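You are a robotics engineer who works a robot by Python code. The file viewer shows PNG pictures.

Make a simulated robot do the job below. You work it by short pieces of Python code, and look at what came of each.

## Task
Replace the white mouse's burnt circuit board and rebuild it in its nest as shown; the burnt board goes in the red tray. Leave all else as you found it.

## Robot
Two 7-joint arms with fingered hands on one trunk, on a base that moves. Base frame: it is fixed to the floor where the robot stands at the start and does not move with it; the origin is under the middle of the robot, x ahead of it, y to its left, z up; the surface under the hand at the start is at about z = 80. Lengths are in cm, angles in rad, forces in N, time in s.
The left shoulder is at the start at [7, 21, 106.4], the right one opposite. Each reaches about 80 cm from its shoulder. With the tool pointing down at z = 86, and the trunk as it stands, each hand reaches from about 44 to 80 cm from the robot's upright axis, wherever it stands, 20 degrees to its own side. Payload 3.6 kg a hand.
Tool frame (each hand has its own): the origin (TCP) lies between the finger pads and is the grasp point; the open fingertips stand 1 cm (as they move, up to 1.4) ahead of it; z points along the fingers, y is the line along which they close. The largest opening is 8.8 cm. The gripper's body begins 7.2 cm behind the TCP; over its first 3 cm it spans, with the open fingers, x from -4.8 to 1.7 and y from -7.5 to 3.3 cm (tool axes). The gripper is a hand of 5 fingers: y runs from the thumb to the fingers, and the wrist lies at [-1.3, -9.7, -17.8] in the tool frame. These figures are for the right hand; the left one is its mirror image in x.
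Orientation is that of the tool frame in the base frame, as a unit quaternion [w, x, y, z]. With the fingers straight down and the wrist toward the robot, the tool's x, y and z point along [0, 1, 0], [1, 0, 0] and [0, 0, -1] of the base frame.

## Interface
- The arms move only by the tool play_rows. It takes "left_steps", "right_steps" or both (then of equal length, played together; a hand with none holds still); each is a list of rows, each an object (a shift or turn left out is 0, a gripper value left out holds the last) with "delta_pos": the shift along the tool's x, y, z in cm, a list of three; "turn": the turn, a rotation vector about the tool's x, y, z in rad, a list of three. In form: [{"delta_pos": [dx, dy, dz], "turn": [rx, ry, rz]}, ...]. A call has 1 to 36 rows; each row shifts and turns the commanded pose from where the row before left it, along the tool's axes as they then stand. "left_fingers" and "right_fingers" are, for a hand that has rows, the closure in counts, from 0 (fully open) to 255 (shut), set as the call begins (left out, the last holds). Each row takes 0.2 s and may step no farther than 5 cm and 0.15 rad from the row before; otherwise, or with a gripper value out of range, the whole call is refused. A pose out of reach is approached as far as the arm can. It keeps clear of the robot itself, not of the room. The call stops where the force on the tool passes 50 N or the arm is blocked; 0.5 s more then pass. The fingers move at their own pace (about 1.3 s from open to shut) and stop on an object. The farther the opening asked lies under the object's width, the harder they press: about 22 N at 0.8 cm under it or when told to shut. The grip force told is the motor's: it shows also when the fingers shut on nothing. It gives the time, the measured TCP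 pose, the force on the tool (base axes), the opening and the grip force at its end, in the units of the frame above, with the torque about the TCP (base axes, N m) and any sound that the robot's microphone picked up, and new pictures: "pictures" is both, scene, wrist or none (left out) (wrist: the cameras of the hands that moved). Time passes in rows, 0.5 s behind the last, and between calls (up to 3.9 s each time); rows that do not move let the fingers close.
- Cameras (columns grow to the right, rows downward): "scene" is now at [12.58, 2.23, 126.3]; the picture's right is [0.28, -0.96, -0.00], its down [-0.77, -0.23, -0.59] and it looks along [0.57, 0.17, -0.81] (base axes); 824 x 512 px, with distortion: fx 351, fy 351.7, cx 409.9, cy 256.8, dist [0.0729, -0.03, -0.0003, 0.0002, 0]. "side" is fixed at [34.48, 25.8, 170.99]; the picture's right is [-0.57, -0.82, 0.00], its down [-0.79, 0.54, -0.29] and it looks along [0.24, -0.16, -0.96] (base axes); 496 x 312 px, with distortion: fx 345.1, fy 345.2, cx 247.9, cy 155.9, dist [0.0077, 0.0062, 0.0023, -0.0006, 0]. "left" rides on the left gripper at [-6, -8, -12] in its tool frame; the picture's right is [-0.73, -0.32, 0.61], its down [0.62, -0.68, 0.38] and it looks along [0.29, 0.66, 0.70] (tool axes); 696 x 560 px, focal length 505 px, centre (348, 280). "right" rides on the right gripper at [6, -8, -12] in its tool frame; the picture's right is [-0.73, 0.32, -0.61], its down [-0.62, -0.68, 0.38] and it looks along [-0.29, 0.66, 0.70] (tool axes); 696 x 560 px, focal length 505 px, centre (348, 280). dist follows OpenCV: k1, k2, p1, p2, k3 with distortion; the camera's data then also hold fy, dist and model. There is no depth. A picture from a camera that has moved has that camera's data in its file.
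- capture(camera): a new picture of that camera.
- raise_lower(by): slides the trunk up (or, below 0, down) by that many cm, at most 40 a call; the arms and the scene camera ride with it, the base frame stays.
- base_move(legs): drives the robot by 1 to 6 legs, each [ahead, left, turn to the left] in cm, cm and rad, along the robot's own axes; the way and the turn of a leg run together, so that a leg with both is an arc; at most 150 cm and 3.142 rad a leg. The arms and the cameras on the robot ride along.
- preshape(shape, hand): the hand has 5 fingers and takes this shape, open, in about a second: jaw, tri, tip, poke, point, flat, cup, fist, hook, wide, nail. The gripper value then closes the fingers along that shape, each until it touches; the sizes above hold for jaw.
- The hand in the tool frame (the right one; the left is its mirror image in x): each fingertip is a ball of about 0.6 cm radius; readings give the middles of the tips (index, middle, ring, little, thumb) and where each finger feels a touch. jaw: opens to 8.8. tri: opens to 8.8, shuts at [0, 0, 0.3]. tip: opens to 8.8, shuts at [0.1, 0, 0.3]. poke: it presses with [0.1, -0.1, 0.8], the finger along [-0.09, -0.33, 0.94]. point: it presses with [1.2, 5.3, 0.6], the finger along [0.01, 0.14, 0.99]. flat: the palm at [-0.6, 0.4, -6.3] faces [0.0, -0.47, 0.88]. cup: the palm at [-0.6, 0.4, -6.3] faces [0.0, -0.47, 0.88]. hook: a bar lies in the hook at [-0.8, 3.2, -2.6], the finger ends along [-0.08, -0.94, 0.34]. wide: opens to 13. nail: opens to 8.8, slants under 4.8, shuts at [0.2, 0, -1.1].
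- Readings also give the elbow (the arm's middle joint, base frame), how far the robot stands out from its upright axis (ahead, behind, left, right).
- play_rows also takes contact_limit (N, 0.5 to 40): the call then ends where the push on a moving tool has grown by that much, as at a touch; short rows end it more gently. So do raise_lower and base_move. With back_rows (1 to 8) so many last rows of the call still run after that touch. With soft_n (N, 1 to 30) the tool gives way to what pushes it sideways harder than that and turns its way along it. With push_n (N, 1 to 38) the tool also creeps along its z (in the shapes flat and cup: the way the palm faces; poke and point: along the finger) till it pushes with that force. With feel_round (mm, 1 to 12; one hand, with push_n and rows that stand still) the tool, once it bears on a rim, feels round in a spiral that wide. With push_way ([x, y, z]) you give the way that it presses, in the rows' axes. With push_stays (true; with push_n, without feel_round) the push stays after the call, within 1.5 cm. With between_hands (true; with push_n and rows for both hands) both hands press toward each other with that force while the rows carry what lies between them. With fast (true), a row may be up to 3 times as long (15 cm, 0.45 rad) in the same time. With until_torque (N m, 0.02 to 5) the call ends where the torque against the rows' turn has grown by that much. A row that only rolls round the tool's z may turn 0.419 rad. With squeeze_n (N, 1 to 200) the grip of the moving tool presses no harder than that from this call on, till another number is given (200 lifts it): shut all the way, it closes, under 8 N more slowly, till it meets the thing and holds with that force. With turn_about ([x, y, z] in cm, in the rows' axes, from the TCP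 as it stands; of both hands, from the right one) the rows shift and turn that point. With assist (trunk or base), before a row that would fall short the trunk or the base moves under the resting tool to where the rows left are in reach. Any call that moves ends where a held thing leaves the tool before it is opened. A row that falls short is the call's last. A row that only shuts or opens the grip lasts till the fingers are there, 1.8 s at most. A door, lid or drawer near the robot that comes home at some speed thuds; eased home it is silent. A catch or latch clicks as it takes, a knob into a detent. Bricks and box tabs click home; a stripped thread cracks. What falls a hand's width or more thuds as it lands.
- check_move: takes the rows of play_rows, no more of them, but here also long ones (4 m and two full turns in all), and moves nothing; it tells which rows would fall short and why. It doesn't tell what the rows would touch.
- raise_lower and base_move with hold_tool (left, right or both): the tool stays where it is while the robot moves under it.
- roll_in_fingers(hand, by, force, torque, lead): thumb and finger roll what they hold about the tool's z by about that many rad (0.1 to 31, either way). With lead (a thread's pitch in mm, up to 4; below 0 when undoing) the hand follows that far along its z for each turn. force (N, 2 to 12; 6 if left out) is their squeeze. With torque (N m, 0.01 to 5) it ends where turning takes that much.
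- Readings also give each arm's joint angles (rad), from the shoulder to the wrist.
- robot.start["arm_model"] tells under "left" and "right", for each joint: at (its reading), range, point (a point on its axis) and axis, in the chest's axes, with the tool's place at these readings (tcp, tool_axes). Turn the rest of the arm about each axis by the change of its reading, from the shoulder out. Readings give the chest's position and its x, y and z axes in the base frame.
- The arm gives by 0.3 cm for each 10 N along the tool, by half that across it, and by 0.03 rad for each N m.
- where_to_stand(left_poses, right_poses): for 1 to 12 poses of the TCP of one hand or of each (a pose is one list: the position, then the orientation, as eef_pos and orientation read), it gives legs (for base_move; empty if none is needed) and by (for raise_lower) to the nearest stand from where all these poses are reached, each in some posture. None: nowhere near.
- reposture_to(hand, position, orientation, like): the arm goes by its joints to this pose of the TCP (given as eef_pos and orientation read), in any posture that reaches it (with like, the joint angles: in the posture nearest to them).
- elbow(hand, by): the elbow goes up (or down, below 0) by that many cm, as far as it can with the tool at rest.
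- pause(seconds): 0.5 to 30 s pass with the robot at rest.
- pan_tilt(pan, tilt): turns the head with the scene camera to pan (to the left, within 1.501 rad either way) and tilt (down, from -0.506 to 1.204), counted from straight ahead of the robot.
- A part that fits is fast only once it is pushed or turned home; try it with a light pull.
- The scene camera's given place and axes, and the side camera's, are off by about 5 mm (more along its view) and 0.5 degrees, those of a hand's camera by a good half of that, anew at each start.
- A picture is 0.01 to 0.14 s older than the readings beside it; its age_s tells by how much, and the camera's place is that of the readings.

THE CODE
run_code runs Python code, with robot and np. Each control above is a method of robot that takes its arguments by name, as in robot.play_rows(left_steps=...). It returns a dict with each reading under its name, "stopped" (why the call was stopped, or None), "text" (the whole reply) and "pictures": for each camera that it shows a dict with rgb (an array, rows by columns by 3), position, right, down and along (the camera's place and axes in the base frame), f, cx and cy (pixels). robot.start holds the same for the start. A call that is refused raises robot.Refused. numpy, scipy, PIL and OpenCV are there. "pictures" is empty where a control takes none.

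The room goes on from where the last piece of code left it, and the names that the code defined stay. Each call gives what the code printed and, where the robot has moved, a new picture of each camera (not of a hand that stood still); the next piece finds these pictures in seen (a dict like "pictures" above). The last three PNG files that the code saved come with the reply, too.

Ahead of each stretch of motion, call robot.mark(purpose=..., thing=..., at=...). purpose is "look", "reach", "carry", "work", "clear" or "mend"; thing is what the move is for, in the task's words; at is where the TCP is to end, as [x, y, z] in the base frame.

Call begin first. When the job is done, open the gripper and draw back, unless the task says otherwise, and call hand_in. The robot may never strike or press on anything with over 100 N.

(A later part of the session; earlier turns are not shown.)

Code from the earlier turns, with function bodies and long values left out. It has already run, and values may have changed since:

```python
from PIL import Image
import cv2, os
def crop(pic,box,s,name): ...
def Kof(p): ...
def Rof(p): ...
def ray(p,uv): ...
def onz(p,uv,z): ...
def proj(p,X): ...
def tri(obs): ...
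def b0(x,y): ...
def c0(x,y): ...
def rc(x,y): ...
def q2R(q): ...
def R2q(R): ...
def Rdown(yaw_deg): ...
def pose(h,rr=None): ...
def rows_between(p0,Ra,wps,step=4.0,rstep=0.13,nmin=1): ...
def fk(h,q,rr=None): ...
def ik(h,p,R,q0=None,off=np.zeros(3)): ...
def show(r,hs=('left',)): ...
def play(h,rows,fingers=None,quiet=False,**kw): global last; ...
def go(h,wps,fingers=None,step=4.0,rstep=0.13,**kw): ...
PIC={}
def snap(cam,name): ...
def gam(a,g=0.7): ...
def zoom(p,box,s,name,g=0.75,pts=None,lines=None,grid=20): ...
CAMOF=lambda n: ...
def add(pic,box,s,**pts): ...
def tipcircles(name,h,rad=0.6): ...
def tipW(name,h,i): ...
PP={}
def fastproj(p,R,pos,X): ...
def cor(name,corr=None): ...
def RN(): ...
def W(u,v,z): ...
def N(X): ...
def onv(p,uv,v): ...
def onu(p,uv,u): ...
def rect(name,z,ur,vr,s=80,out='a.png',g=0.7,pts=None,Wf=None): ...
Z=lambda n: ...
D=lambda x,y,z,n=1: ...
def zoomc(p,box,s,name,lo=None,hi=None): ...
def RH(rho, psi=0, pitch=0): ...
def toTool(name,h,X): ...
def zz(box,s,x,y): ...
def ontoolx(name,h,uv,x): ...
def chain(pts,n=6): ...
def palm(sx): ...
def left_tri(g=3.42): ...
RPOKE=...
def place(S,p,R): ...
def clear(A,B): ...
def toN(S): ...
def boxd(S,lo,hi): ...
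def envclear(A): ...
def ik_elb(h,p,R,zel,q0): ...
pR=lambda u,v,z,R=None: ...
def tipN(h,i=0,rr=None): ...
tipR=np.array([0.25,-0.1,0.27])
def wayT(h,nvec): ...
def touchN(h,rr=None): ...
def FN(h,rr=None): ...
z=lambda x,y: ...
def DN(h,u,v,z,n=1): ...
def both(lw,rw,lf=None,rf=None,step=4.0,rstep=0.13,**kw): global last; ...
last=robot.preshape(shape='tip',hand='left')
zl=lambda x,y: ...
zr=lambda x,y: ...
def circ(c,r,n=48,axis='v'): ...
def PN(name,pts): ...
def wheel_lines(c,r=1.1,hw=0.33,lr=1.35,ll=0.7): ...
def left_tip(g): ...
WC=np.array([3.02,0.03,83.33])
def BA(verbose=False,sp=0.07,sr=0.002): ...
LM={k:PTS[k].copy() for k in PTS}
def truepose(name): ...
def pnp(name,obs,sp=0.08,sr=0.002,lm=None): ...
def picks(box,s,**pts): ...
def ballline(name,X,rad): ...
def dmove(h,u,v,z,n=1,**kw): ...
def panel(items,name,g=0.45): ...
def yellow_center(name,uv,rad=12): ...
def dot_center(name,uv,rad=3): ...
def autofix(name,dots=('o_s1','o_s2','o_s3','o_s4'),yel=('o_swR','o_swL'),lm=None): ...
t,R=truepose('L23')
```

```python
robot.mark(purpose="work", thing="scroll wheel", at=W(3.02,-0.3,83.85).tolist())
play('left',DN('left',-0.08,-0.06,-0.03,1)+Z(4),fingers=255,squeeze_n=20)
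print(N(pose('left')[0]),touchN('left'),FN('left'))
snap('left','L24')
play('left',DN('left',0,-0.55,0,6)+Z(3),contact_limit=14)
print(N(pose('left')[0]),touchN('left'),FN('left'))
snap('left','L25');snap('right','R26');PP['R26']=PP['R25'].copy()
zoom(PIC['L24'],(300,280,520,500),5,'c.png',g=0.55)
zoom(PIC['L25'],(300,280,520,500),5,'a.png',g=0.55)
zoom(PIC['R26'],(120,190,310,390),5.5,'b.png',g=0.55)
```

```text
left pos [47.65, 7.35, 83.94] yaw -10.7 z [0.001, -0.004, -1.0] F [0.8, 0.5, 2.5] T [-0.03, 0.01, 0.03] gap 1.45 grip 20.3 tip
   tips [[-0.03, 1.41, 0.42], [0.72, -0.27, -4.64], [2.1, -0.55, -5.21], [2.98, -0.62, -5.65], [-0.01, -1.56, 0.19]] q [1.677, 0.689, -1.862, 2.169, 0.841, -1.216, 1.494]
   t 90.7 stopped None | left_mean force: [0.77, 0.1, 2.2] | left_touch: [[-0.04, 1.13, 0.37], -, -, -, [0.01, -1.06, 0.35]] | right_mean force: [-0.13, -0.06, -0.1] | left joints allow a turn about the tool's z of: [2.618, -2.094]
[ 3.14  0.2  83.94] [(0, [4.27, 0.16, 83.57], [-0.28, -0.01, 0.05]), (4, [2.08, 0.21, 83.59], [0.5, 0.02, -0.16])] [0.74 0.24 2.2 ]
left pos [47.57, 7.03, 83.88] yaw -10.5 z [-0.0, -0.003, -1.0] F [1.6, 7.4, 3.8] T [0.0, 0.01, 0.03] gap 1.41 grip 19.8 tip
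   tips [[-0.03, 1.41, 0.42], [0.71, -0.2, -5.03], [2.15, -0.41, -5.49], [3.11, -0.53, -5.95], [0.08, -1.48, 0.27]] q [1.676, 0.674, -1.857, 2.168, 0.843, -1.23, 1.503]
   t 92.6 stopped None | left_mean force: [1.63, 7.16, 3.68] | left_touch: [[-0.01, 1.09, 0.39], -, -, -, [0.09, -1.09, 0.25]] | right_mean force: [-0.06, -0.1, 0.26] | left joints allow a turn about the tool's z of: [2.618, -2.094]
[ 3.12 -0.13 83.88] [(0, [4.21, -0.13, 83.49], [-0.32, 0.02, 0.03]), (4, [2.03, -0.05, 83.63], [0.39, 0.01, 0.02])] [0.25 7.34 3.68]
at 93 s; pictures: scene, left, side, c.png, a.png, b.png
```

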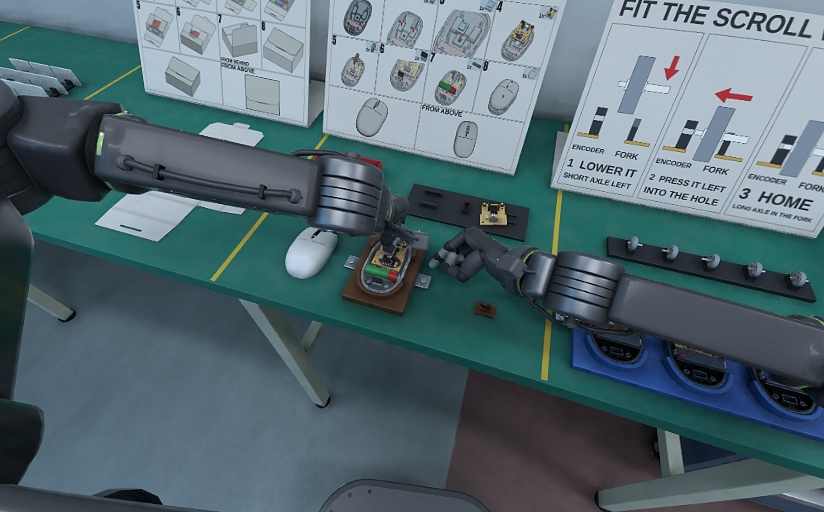

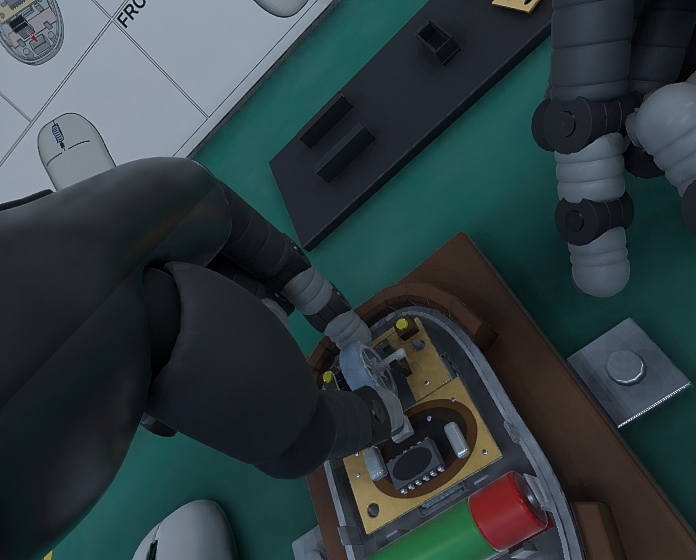

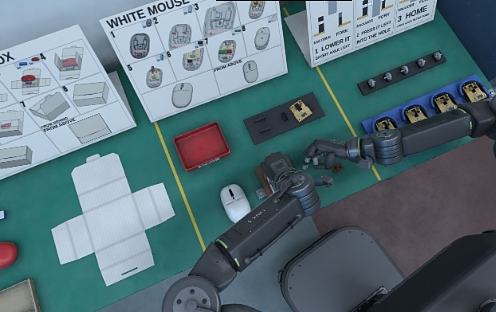

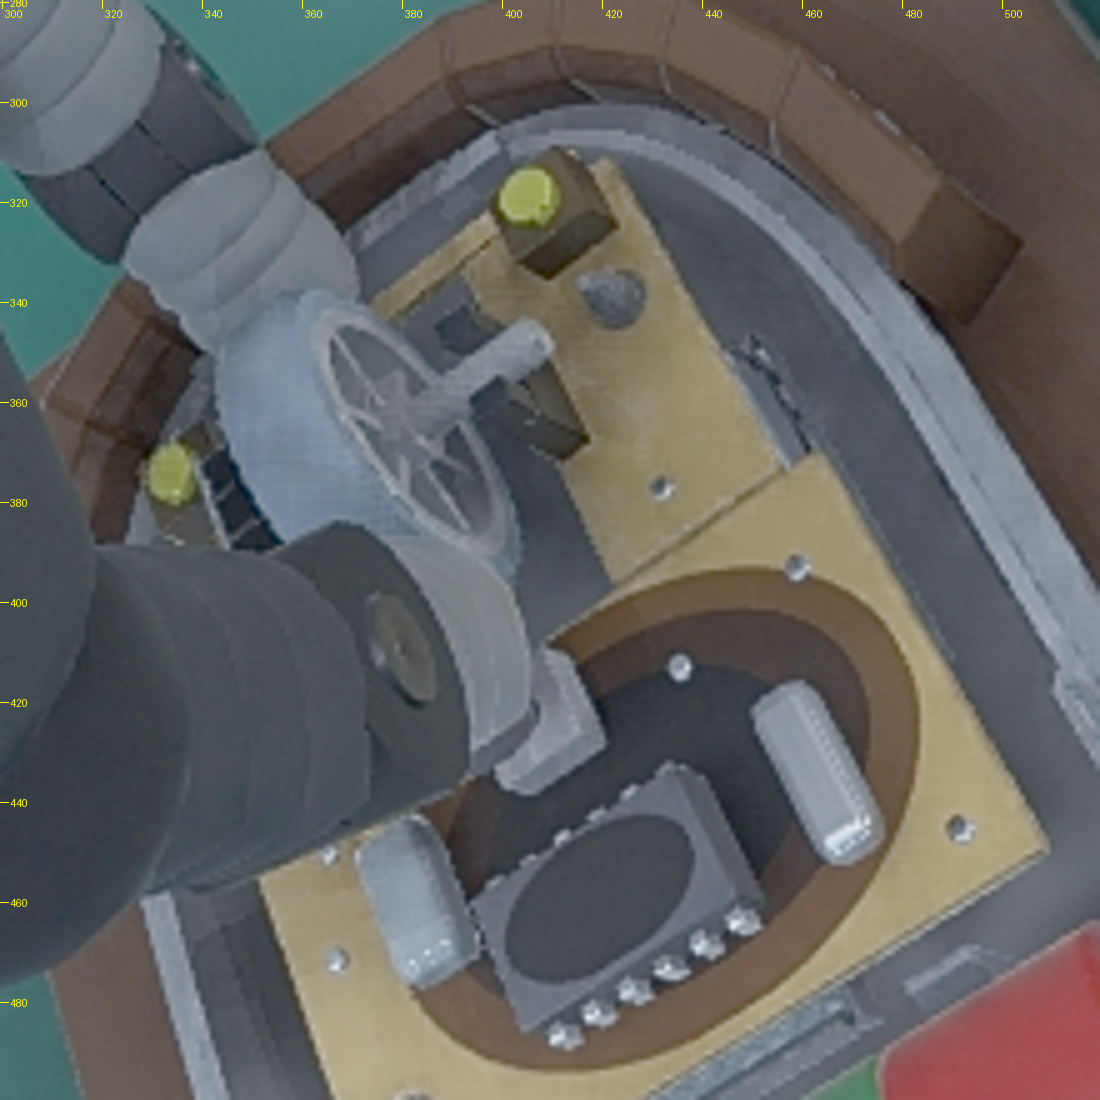

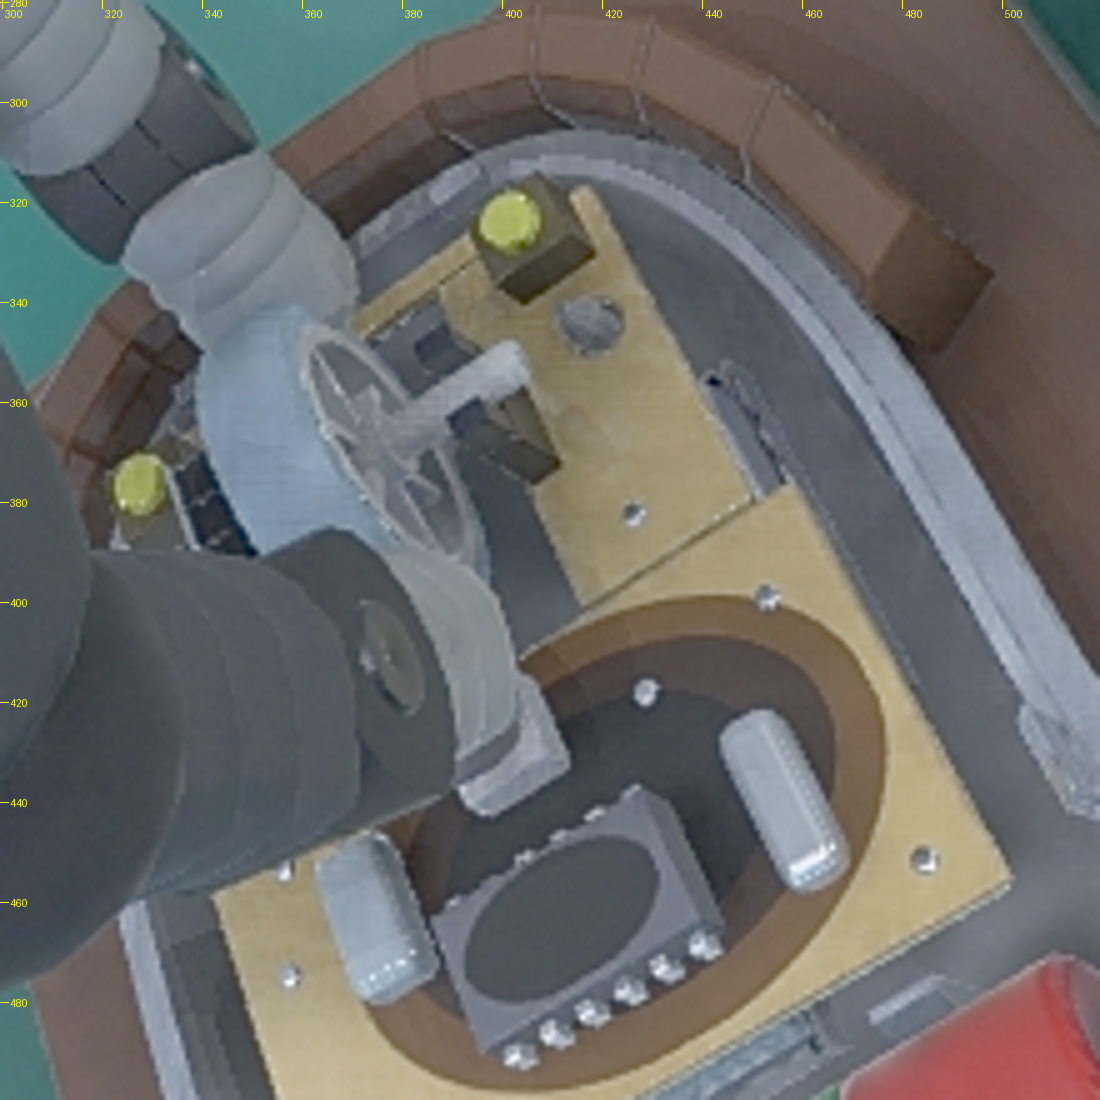

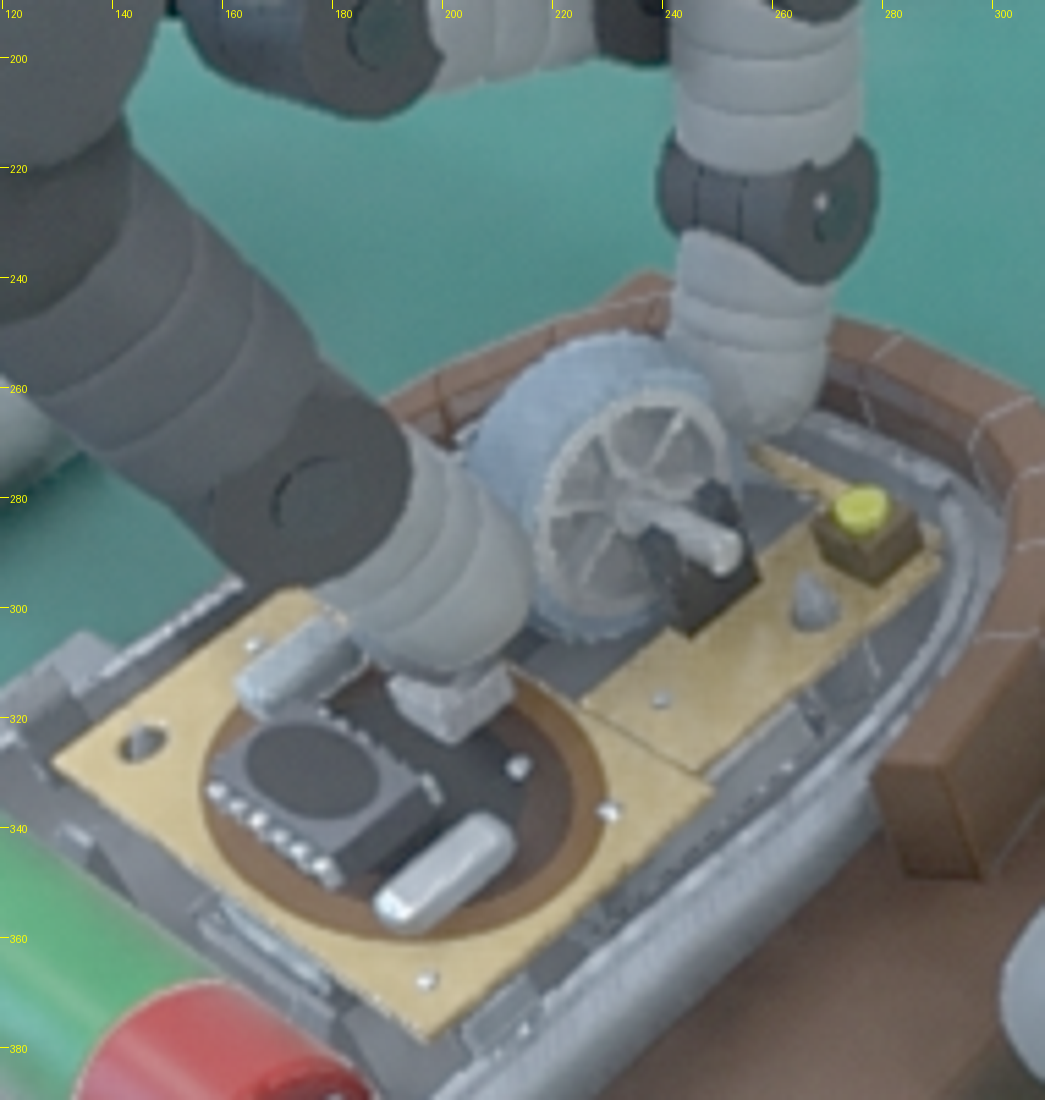

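```python
robot.mark(purpose="mend", thing="scroll wheel", at=W(3.02,0.2,83.85).tolist())
play('left',DN('left',0,0.42,0,3)+Z(2),contact_limit=8)
print(N(pose('left')[0]),FN('left'))
def left_tip(g):
    return np.array(chain([(0,g,0.3,.6),(-0.1,g+.4,-1.1,.7),(-0.4,g*0.7+1.4,-3.1,.78),(-0.7,2.8,-7.3,.85)])+chain([(0.7,-.3,-4.3,.6),(0.8,.7,-2.8,.7),(0.9,2.7,-3.3,.78),(0.9,3,-7.8,.85)])
      +chain([(2.1,-.5,-4.6,.6),(2.2,0.6,-2.9,.7),(2.3,2.6,-3.3,.78),(2.4,2.7,-7.6,.85)])+chain([(3.1,-.7,-5.1,.6),(3.3,.3,-3.6,.7),(3.5,2.1,-4,.75),(3.9,2.2,-7.3,.85)])
      +chain([(0,-g,0.25,.63),(0,-g-1.15,-1.1,.85),(0,-g*0.5-3.0,-3.9,1.1),(0,-3.8,-8.5,1.6)])+palm(-1))
LA=place(left_tip(1.45),*pose('left'))
def envclear2(A):
    S=toN(A)
    return min((S[:,2]-S[:,3]).min()-80.2,boxd(S[4:],(-6.8,-4.75,80),(6.8,4.75,81.6)),boxd(S[4:],(-6,-3.7,80),(6,3.7,82.75)),boxd(S,(-3,-2.7,80),(-1.6,2.7,83.35)),boxd(S,(2.65,-1.8,80),(3.4,-0.7,83.55)),boxd(S,(-3.5,-18,80),(-1,-14,81.3)))
res=[]
for rho in (25,30,35,40,45,52):
  for psi in (10,22,35,50,65):
    for pit in (-25,-15,-5,5,15):
      for u,v in ((-0.2,-0.55),):
        R=RH(rho,psi,pit);p=W(u,v,83.45)-R@tipR;A=place(RPOKE,p,R)
        res.append((clear(A,LA),envclear2(A),rho,psi,pit,u,RN().T@R@np.array([-0.09,-0.33,0.94])))
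res=[x for x in res if x[0]>0.2 and x[1]>0.2];res.sort(key=lambda x:x[-1][2])
for x in res[:22]:
    R=RH(*x[2:5]);p=W(x[5],-.55,83.45)-R@tipR;q,e=ik_elb('right',p,R,97,np.array(last['right_joint angles']))
    print(np.round(x[:6],2),x[6],q,round(e,2),fk('right',q)[2][3])
snap('right','R27');PP['R27']=PP['R25'].copy()
zoom(PIC['R27'],(120,190,310,390),5.5,'b.png',g=0.55)
```

```text
left pos [47.6, 7.24, 83.94] yaw -10.7 z [0.001, -0.004, -1.0] F [1.9, 1.3, 3.3] T [0.01, 0.01, -0.01] gap 1.41 grip 19.8 tip
   tips [[-0.03, 1.41, 0.42], [0.71, -0.2, -5.03], [2.1, -0.28, -5.54], [3.1, -0.48, -5.97], [0.0, -1.46, 0.13]] q [1.676, 0.686, -1.857, 2.171, 0.843, -1.222, 1.494]
   t 94.2 stopped None | left_mean force: [2.01, 2.43, 3.45] | left_touch: [[0.0, 1.08, 0.36], -, -, -, [-0.02, -1.03, 0.32]] | right_mean force: [-0.2, -0.06, -0.09] | left joints allow a turn about the tool's z of: [2.618, -2.094]
[ 3.11  0.08 83.94] [1.51 2.77 3.45]
at 94 s; pictures: scene, side, b.png
```

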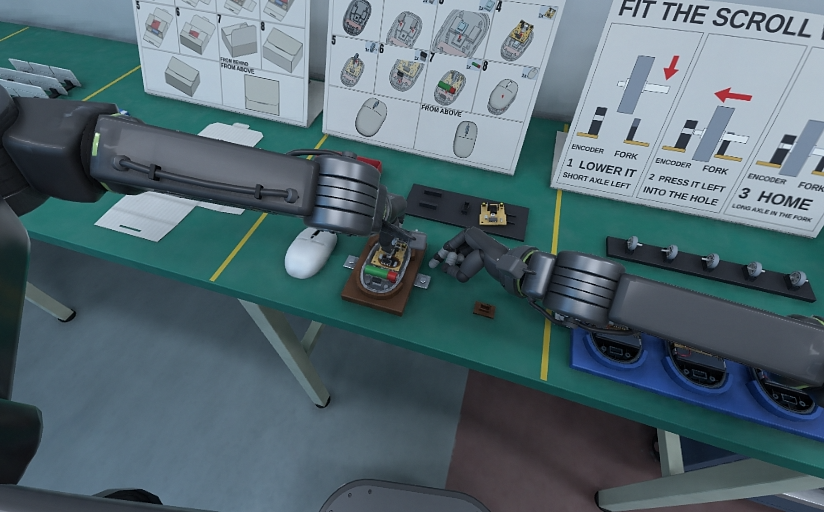

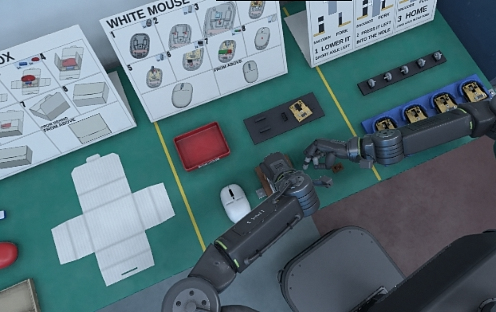

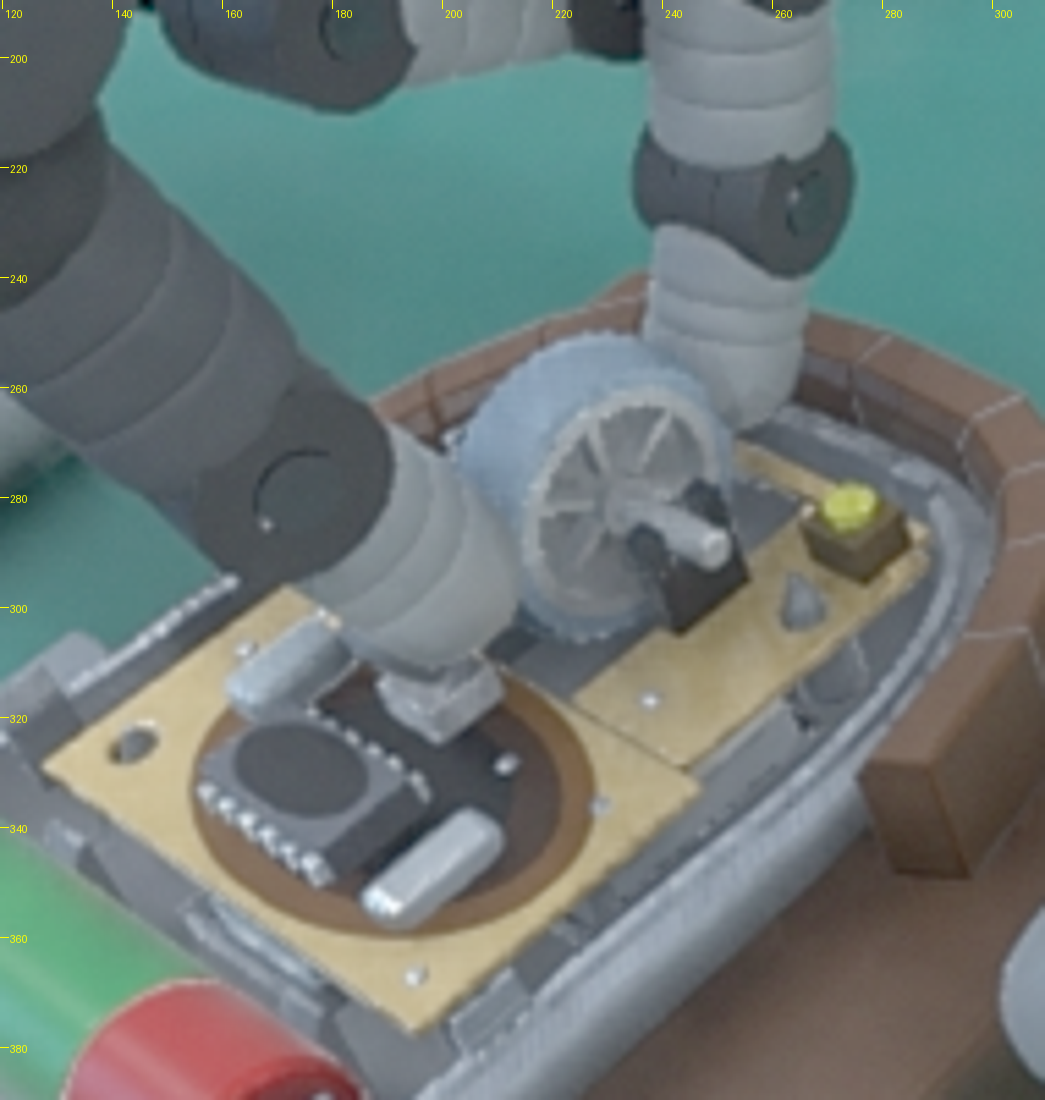

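```python
robot.mark(purpose="work", thing="scroll wheel", at=W(3.02,-0.3,83.8).tolist())
play('left',DN('left',-0.05,0,-0.15,2)+DN('left',0,-0.7,-0.08,7)+Z(2),contact_limit=16)
print(N(pose('left')[0]),touchN('left'),FN('left'))
snap('left','L26');snap('right','R28');PP['R28']=PP['R25'].copy()
zoom(PIC['L26'],(300,280,520,500),5,'a.png',g=0.55)
zoom(PIC['R28'],(120,190,310,390),5.5,'b.png',g=0.55)
```

```text
left pos [47.44, 7.04, 83.85] yaw -10.3 z [0.004, -0.002, -1.0] F [5.2, 12.6, 5.3] T [0.02, -0.05, 0.03] gap 1.4 grip 20.1 tip
   tips [[-0.03, 1.41, 0.42], [0.71, -0.2, -5.03], [2.1, -0.28, -5.54], [3.1, -0.48, -5.97], [0.21, -1.4, 0.22]] q [1.669, 0.668, -1.852, 2.171, 0.838, -1.239, 1.51]
   t 96.7 stopped None | left_mean force: [5.33, 12.16, 5.42] | left_touch: [[0.02, 1.1, 0.41], -, -, -, [0.16, -1.1, 0.21]] | right_mean force: [-0.08, -0.33, -0.09] | left joints allow a turn about the tool's z of: [2.618, -2.094]
[ 2.99 -0.14 83.85] [(0, [4.09, -0.11, 83.44], [-0.31, 0.05, 0.01]), (4, [1.89, 0.01, 83.64], [0.3, -0.05, 0.01])] [ 2.93 12.95  5.42]
at 97 s; pictures: scene, side, a.png, b.png
```

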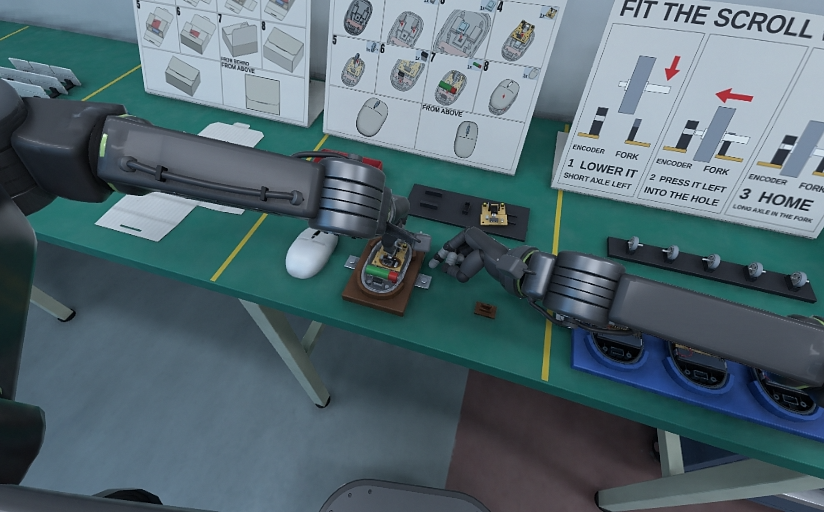

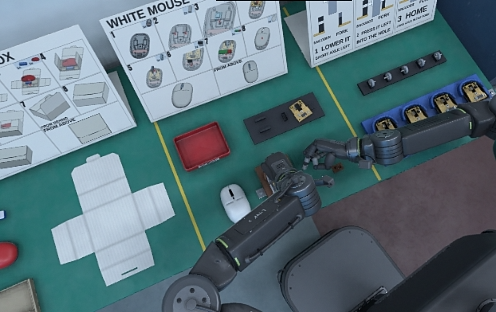

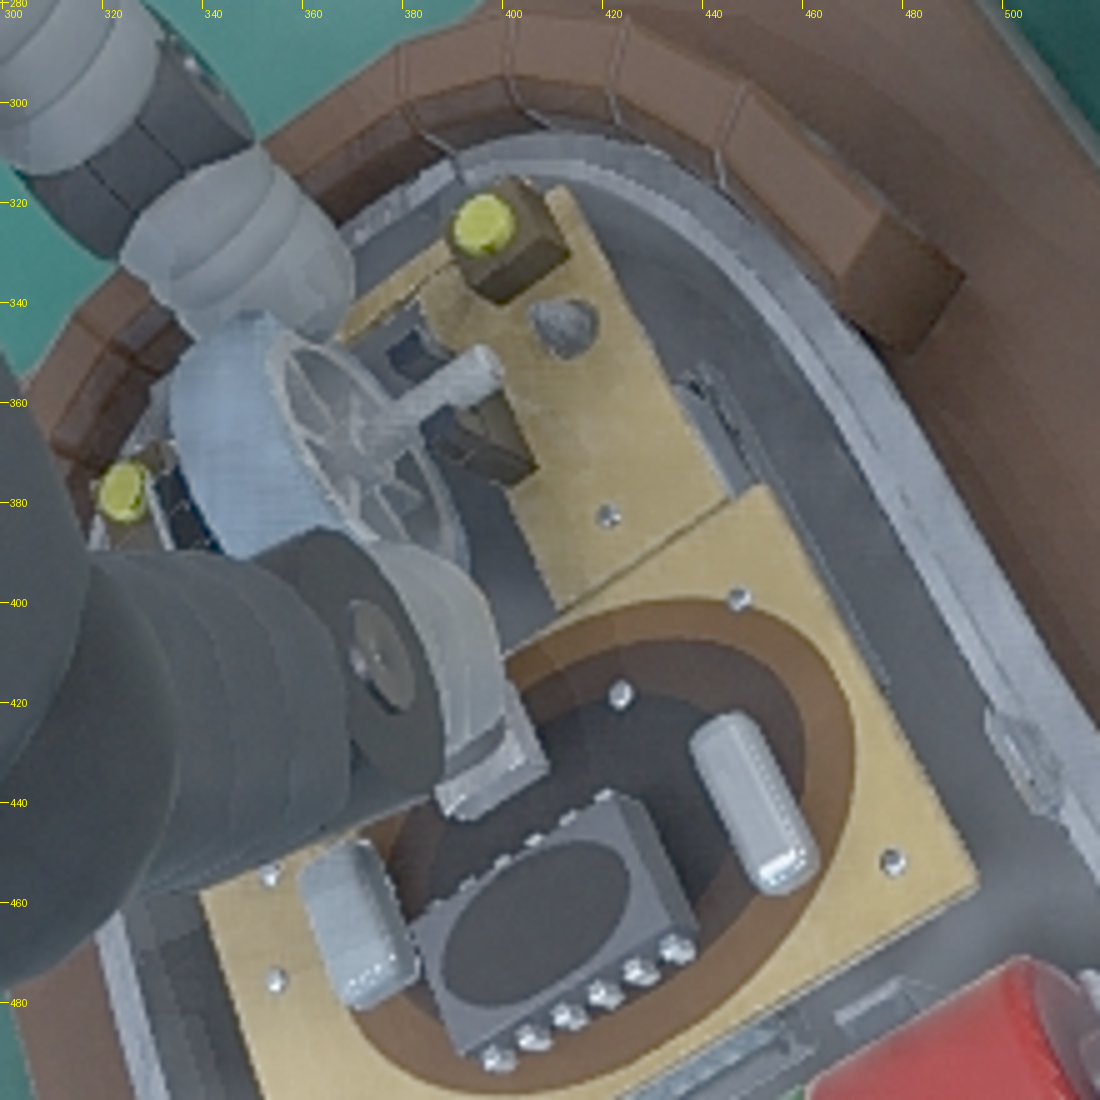

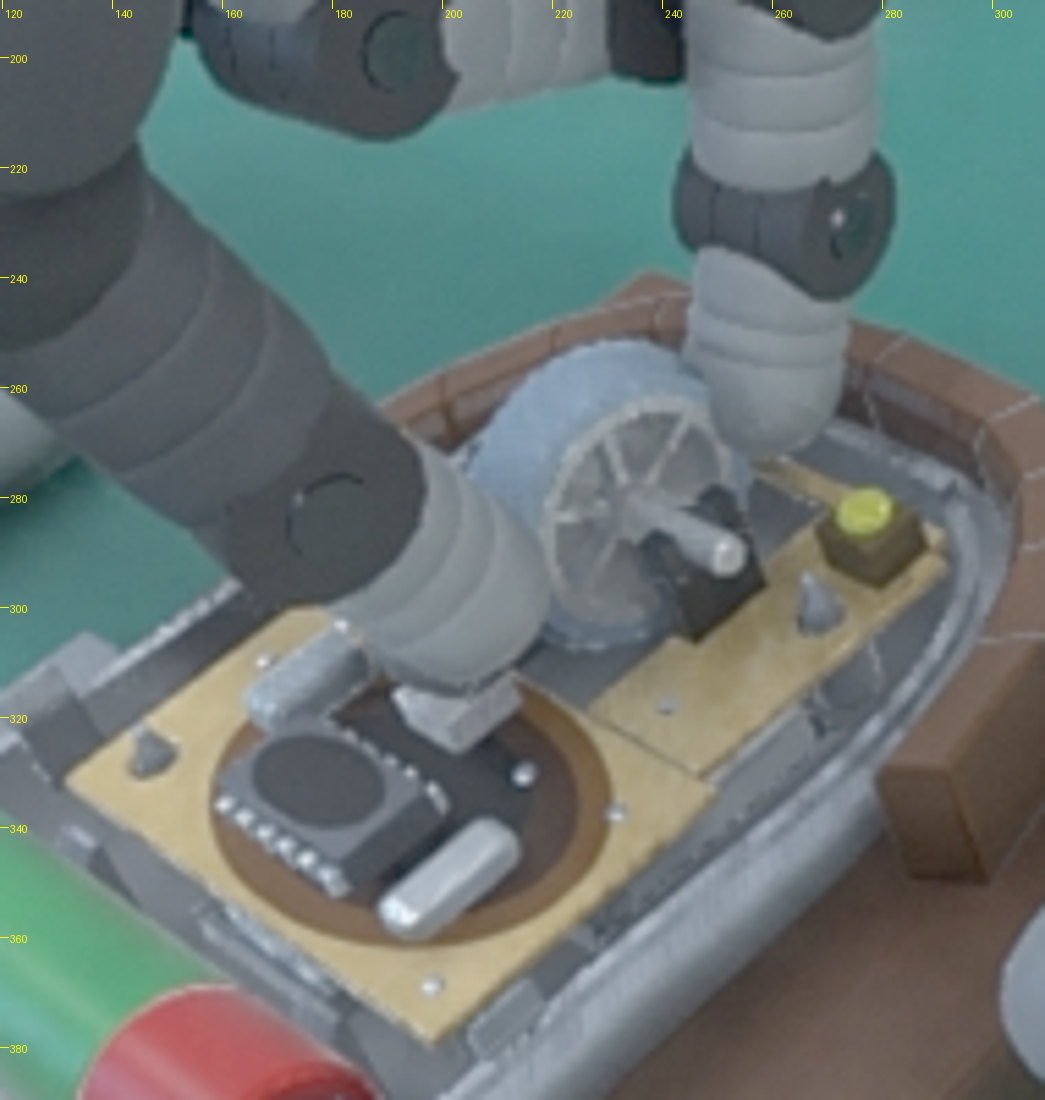

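```python
robot.mark(purpose="mend", thing="scroll wheel", at=W(3.05,0.5,83.9).tolist())
play('left',DN('left',0.05,0.65,0.2,3)+Z(1),quiet=True);print(FN('left'))
play('left',Z(1),fingers=182,quiet=True);print(last['left_finger_gap'],N(pose('left')[0]))
snap('left','L27');print(autofix('L27'));t,R=truepose('L27');print(N(t))
d=np.array([3.04,0.52,83.86])-N(t);print(d)
play('left',DN('left',*d,2)+Z(1),contact_limit=3,quiet=True)
snap('left','L28');print(autofix('L28'));t,R=truepose('L28');print(N(t))
snap('right','R29');print(autofix('R29',yel=('o_swR',)))
tp=[t+R@np.array(x) for x in ([-0.14,1.9,0.25],[-0.18,-1.85,0.18])];print([N(x) for x in tp])
zoom(PIC['L28'],(300,280,520,500),5,'a.png',g=0.55,lines=[ballline('L28',x,0.6) for x in tp])
zoom(PIC['R29'],(120,190,310,390),5.5,'b.png',g=0.55,lines=[ballline('R29',x,0.6) for x in tp])
```

```text
[1.36 4.03 0.9 ]
2.69 [ 3.05  0.16 83.97]
{'o_swR': [-0.0, -0.3], 'o_swL': [0.1, 0.2], 'o_s1': [0.2, 0.4], 'o_s2': [-0.1, 0.2], 'o_s3': [-0.2, -0.2], 'o_s4': [0.1, -0.2]}
[ 3.01  0.14 83.86]
[0.03 0.38 0.  ]
{'o_swR': [-0.2, -0.2], 'o_swL': [0.1, 0.2], 'o_s1': [-0.3, 0.1], 'o_s2': [0.1, 0.3], 'o_s4': [0.3, -0.3]}
[ 3.03  0.34 83.62]
{'o_swR': [0.2, -0.1], 'o_s1': [-0.2, -0.1], 'o_s2': [0.1, -0.2], 'o_s3': [0.3, 0.3], 'o_s4': [-0.3, 0.1]}
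[array([ 4.93,  0.21, 83.37]), array([ 1.18,  0.15, 83.44])]
at 102 s; pictures: scene, left, side, a.png, b.png
```

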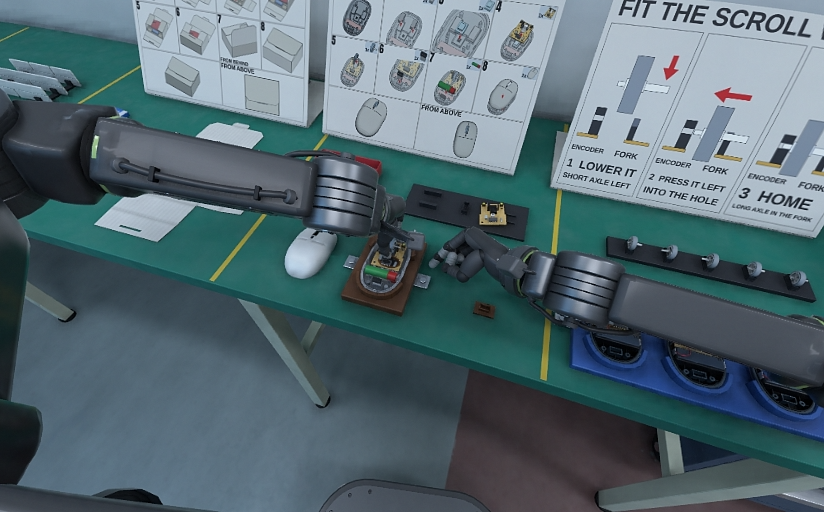

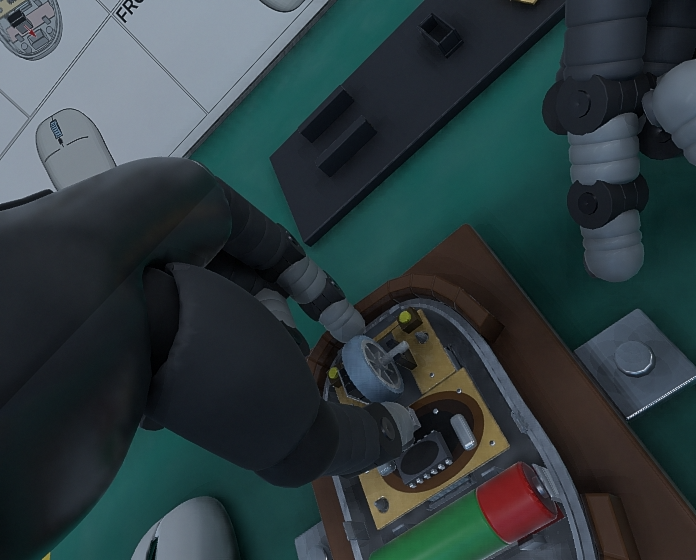

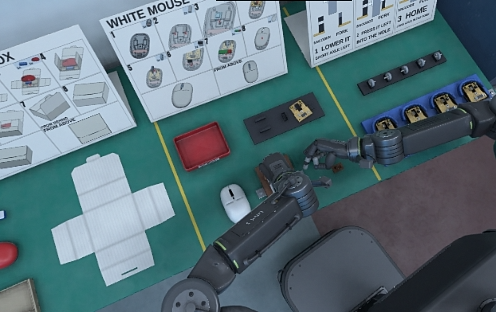

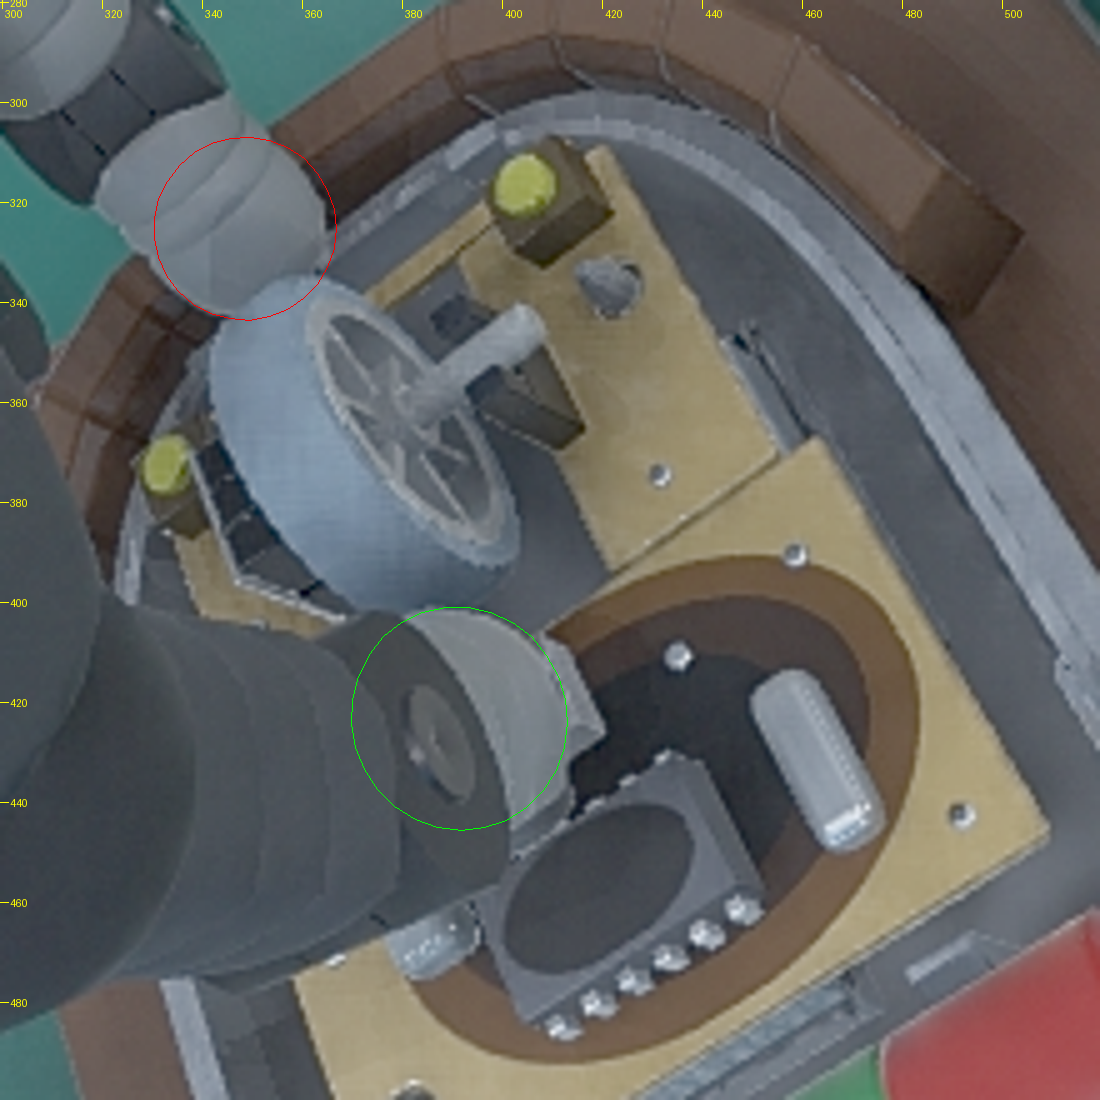

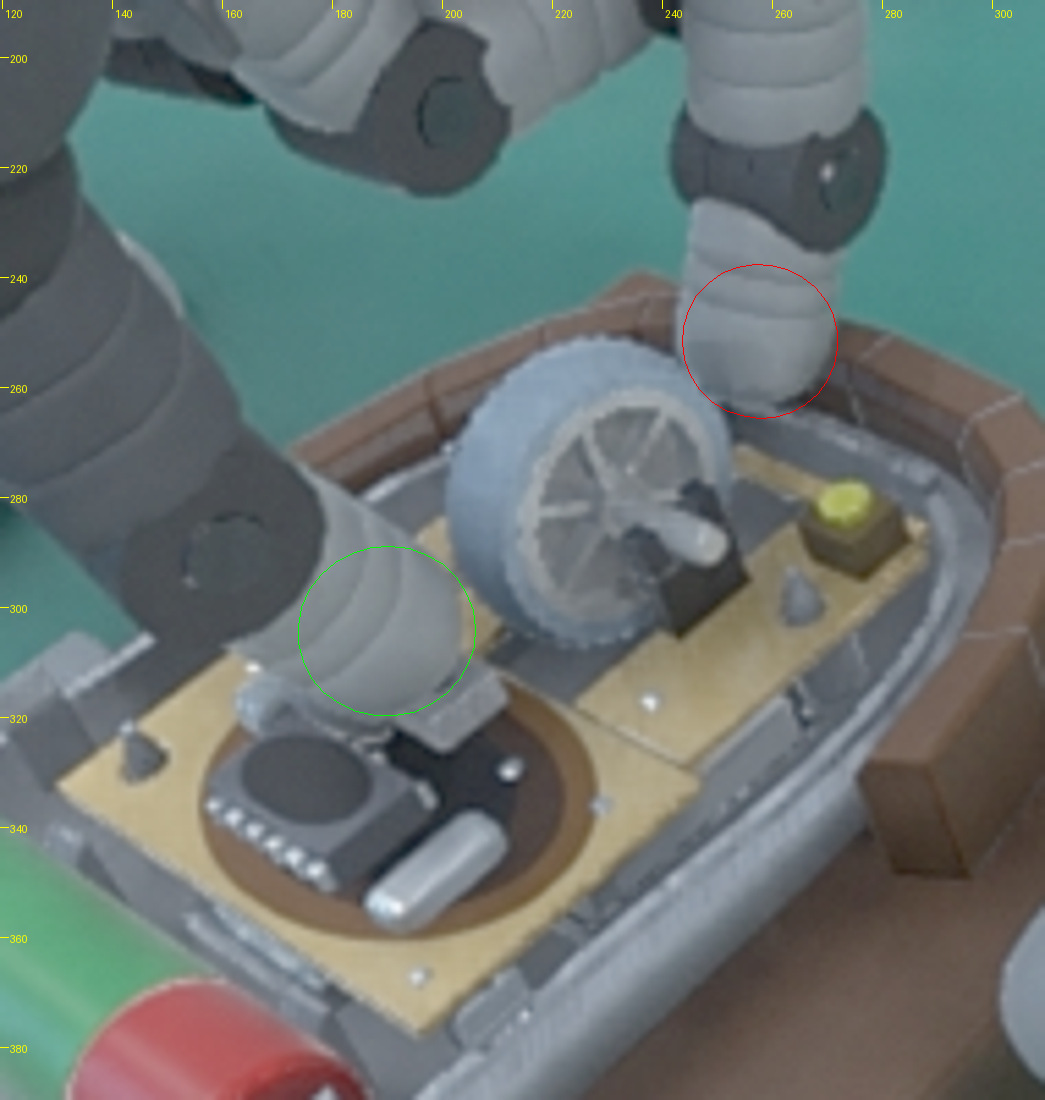

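```python
print(touchN('left'),FN('left'))
play('left',DN('left',0,0.2,0.05,1),quiet=True)
play('left',Z(1),fingers=255,squeeze_n=20);print(touchN('left'),FN('left'))
snap('left','L29');print(autofix('L29'));t,R=truepose('L29');print(N(t))
snap('right','R30');PP['R30']=PP['R29'].copy()
zoom(PIC['L29'],(300,280,520,500),5,'a.png',g=0.55)
zoom(PIC['R30'],(120,190,310,390),5.5,'b.png',g=0.55)
```

```text
[] [-0.17  0.37 -0.4 ]
left pos [47.67, 7.66, 83.9] yaw -10.6 z [0.001, -0.004, -1.0] F [1.4, 0.1, 1.2] T [0.05, 0.07, -0.01] gap 1.72 grip 19.8 tip
   tips [[-0.08, 1.39, 0.35], [0.71, -0.32, -4.69], [1.98, -0.58, -5.29], [2.99, -0.72, -5.69], [0.06, -1.71, 0.3]] q [1.669, 0.7, -1.854, 2.171, 0.843, -1.216, 1.48]
   t 103.8 stopped None | left_mean force: [0.2, 0.45, 0.9] | left_touch: [[-0.05, 1.08, 0.3], -, -, -, [0.0, -2.02, 0.95]] | right_mean force: [0.05, -0.07, 0.08] | left joints allow a turn about the tool's z of: [2.618, -2.094]
[(0, [4.18, 0.46, 83.6], [-0.31, 0.03, 0.05]), (4, [1.08, 0.5, 82.95], [-0.31, -0.06, -0.65])] [0.11 0.48 0.9 ]
{'o_swR': [-0.2, 0.3], 'o_swL': [0.3, 1.8], 'o_s1': [-0.4, -0.4], 'o_s2': [0.4, -0.2]}
[ 3.06  0.56 83.5 ]
at 104 s; pictures: scene, left, side, a.png, b.png
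```

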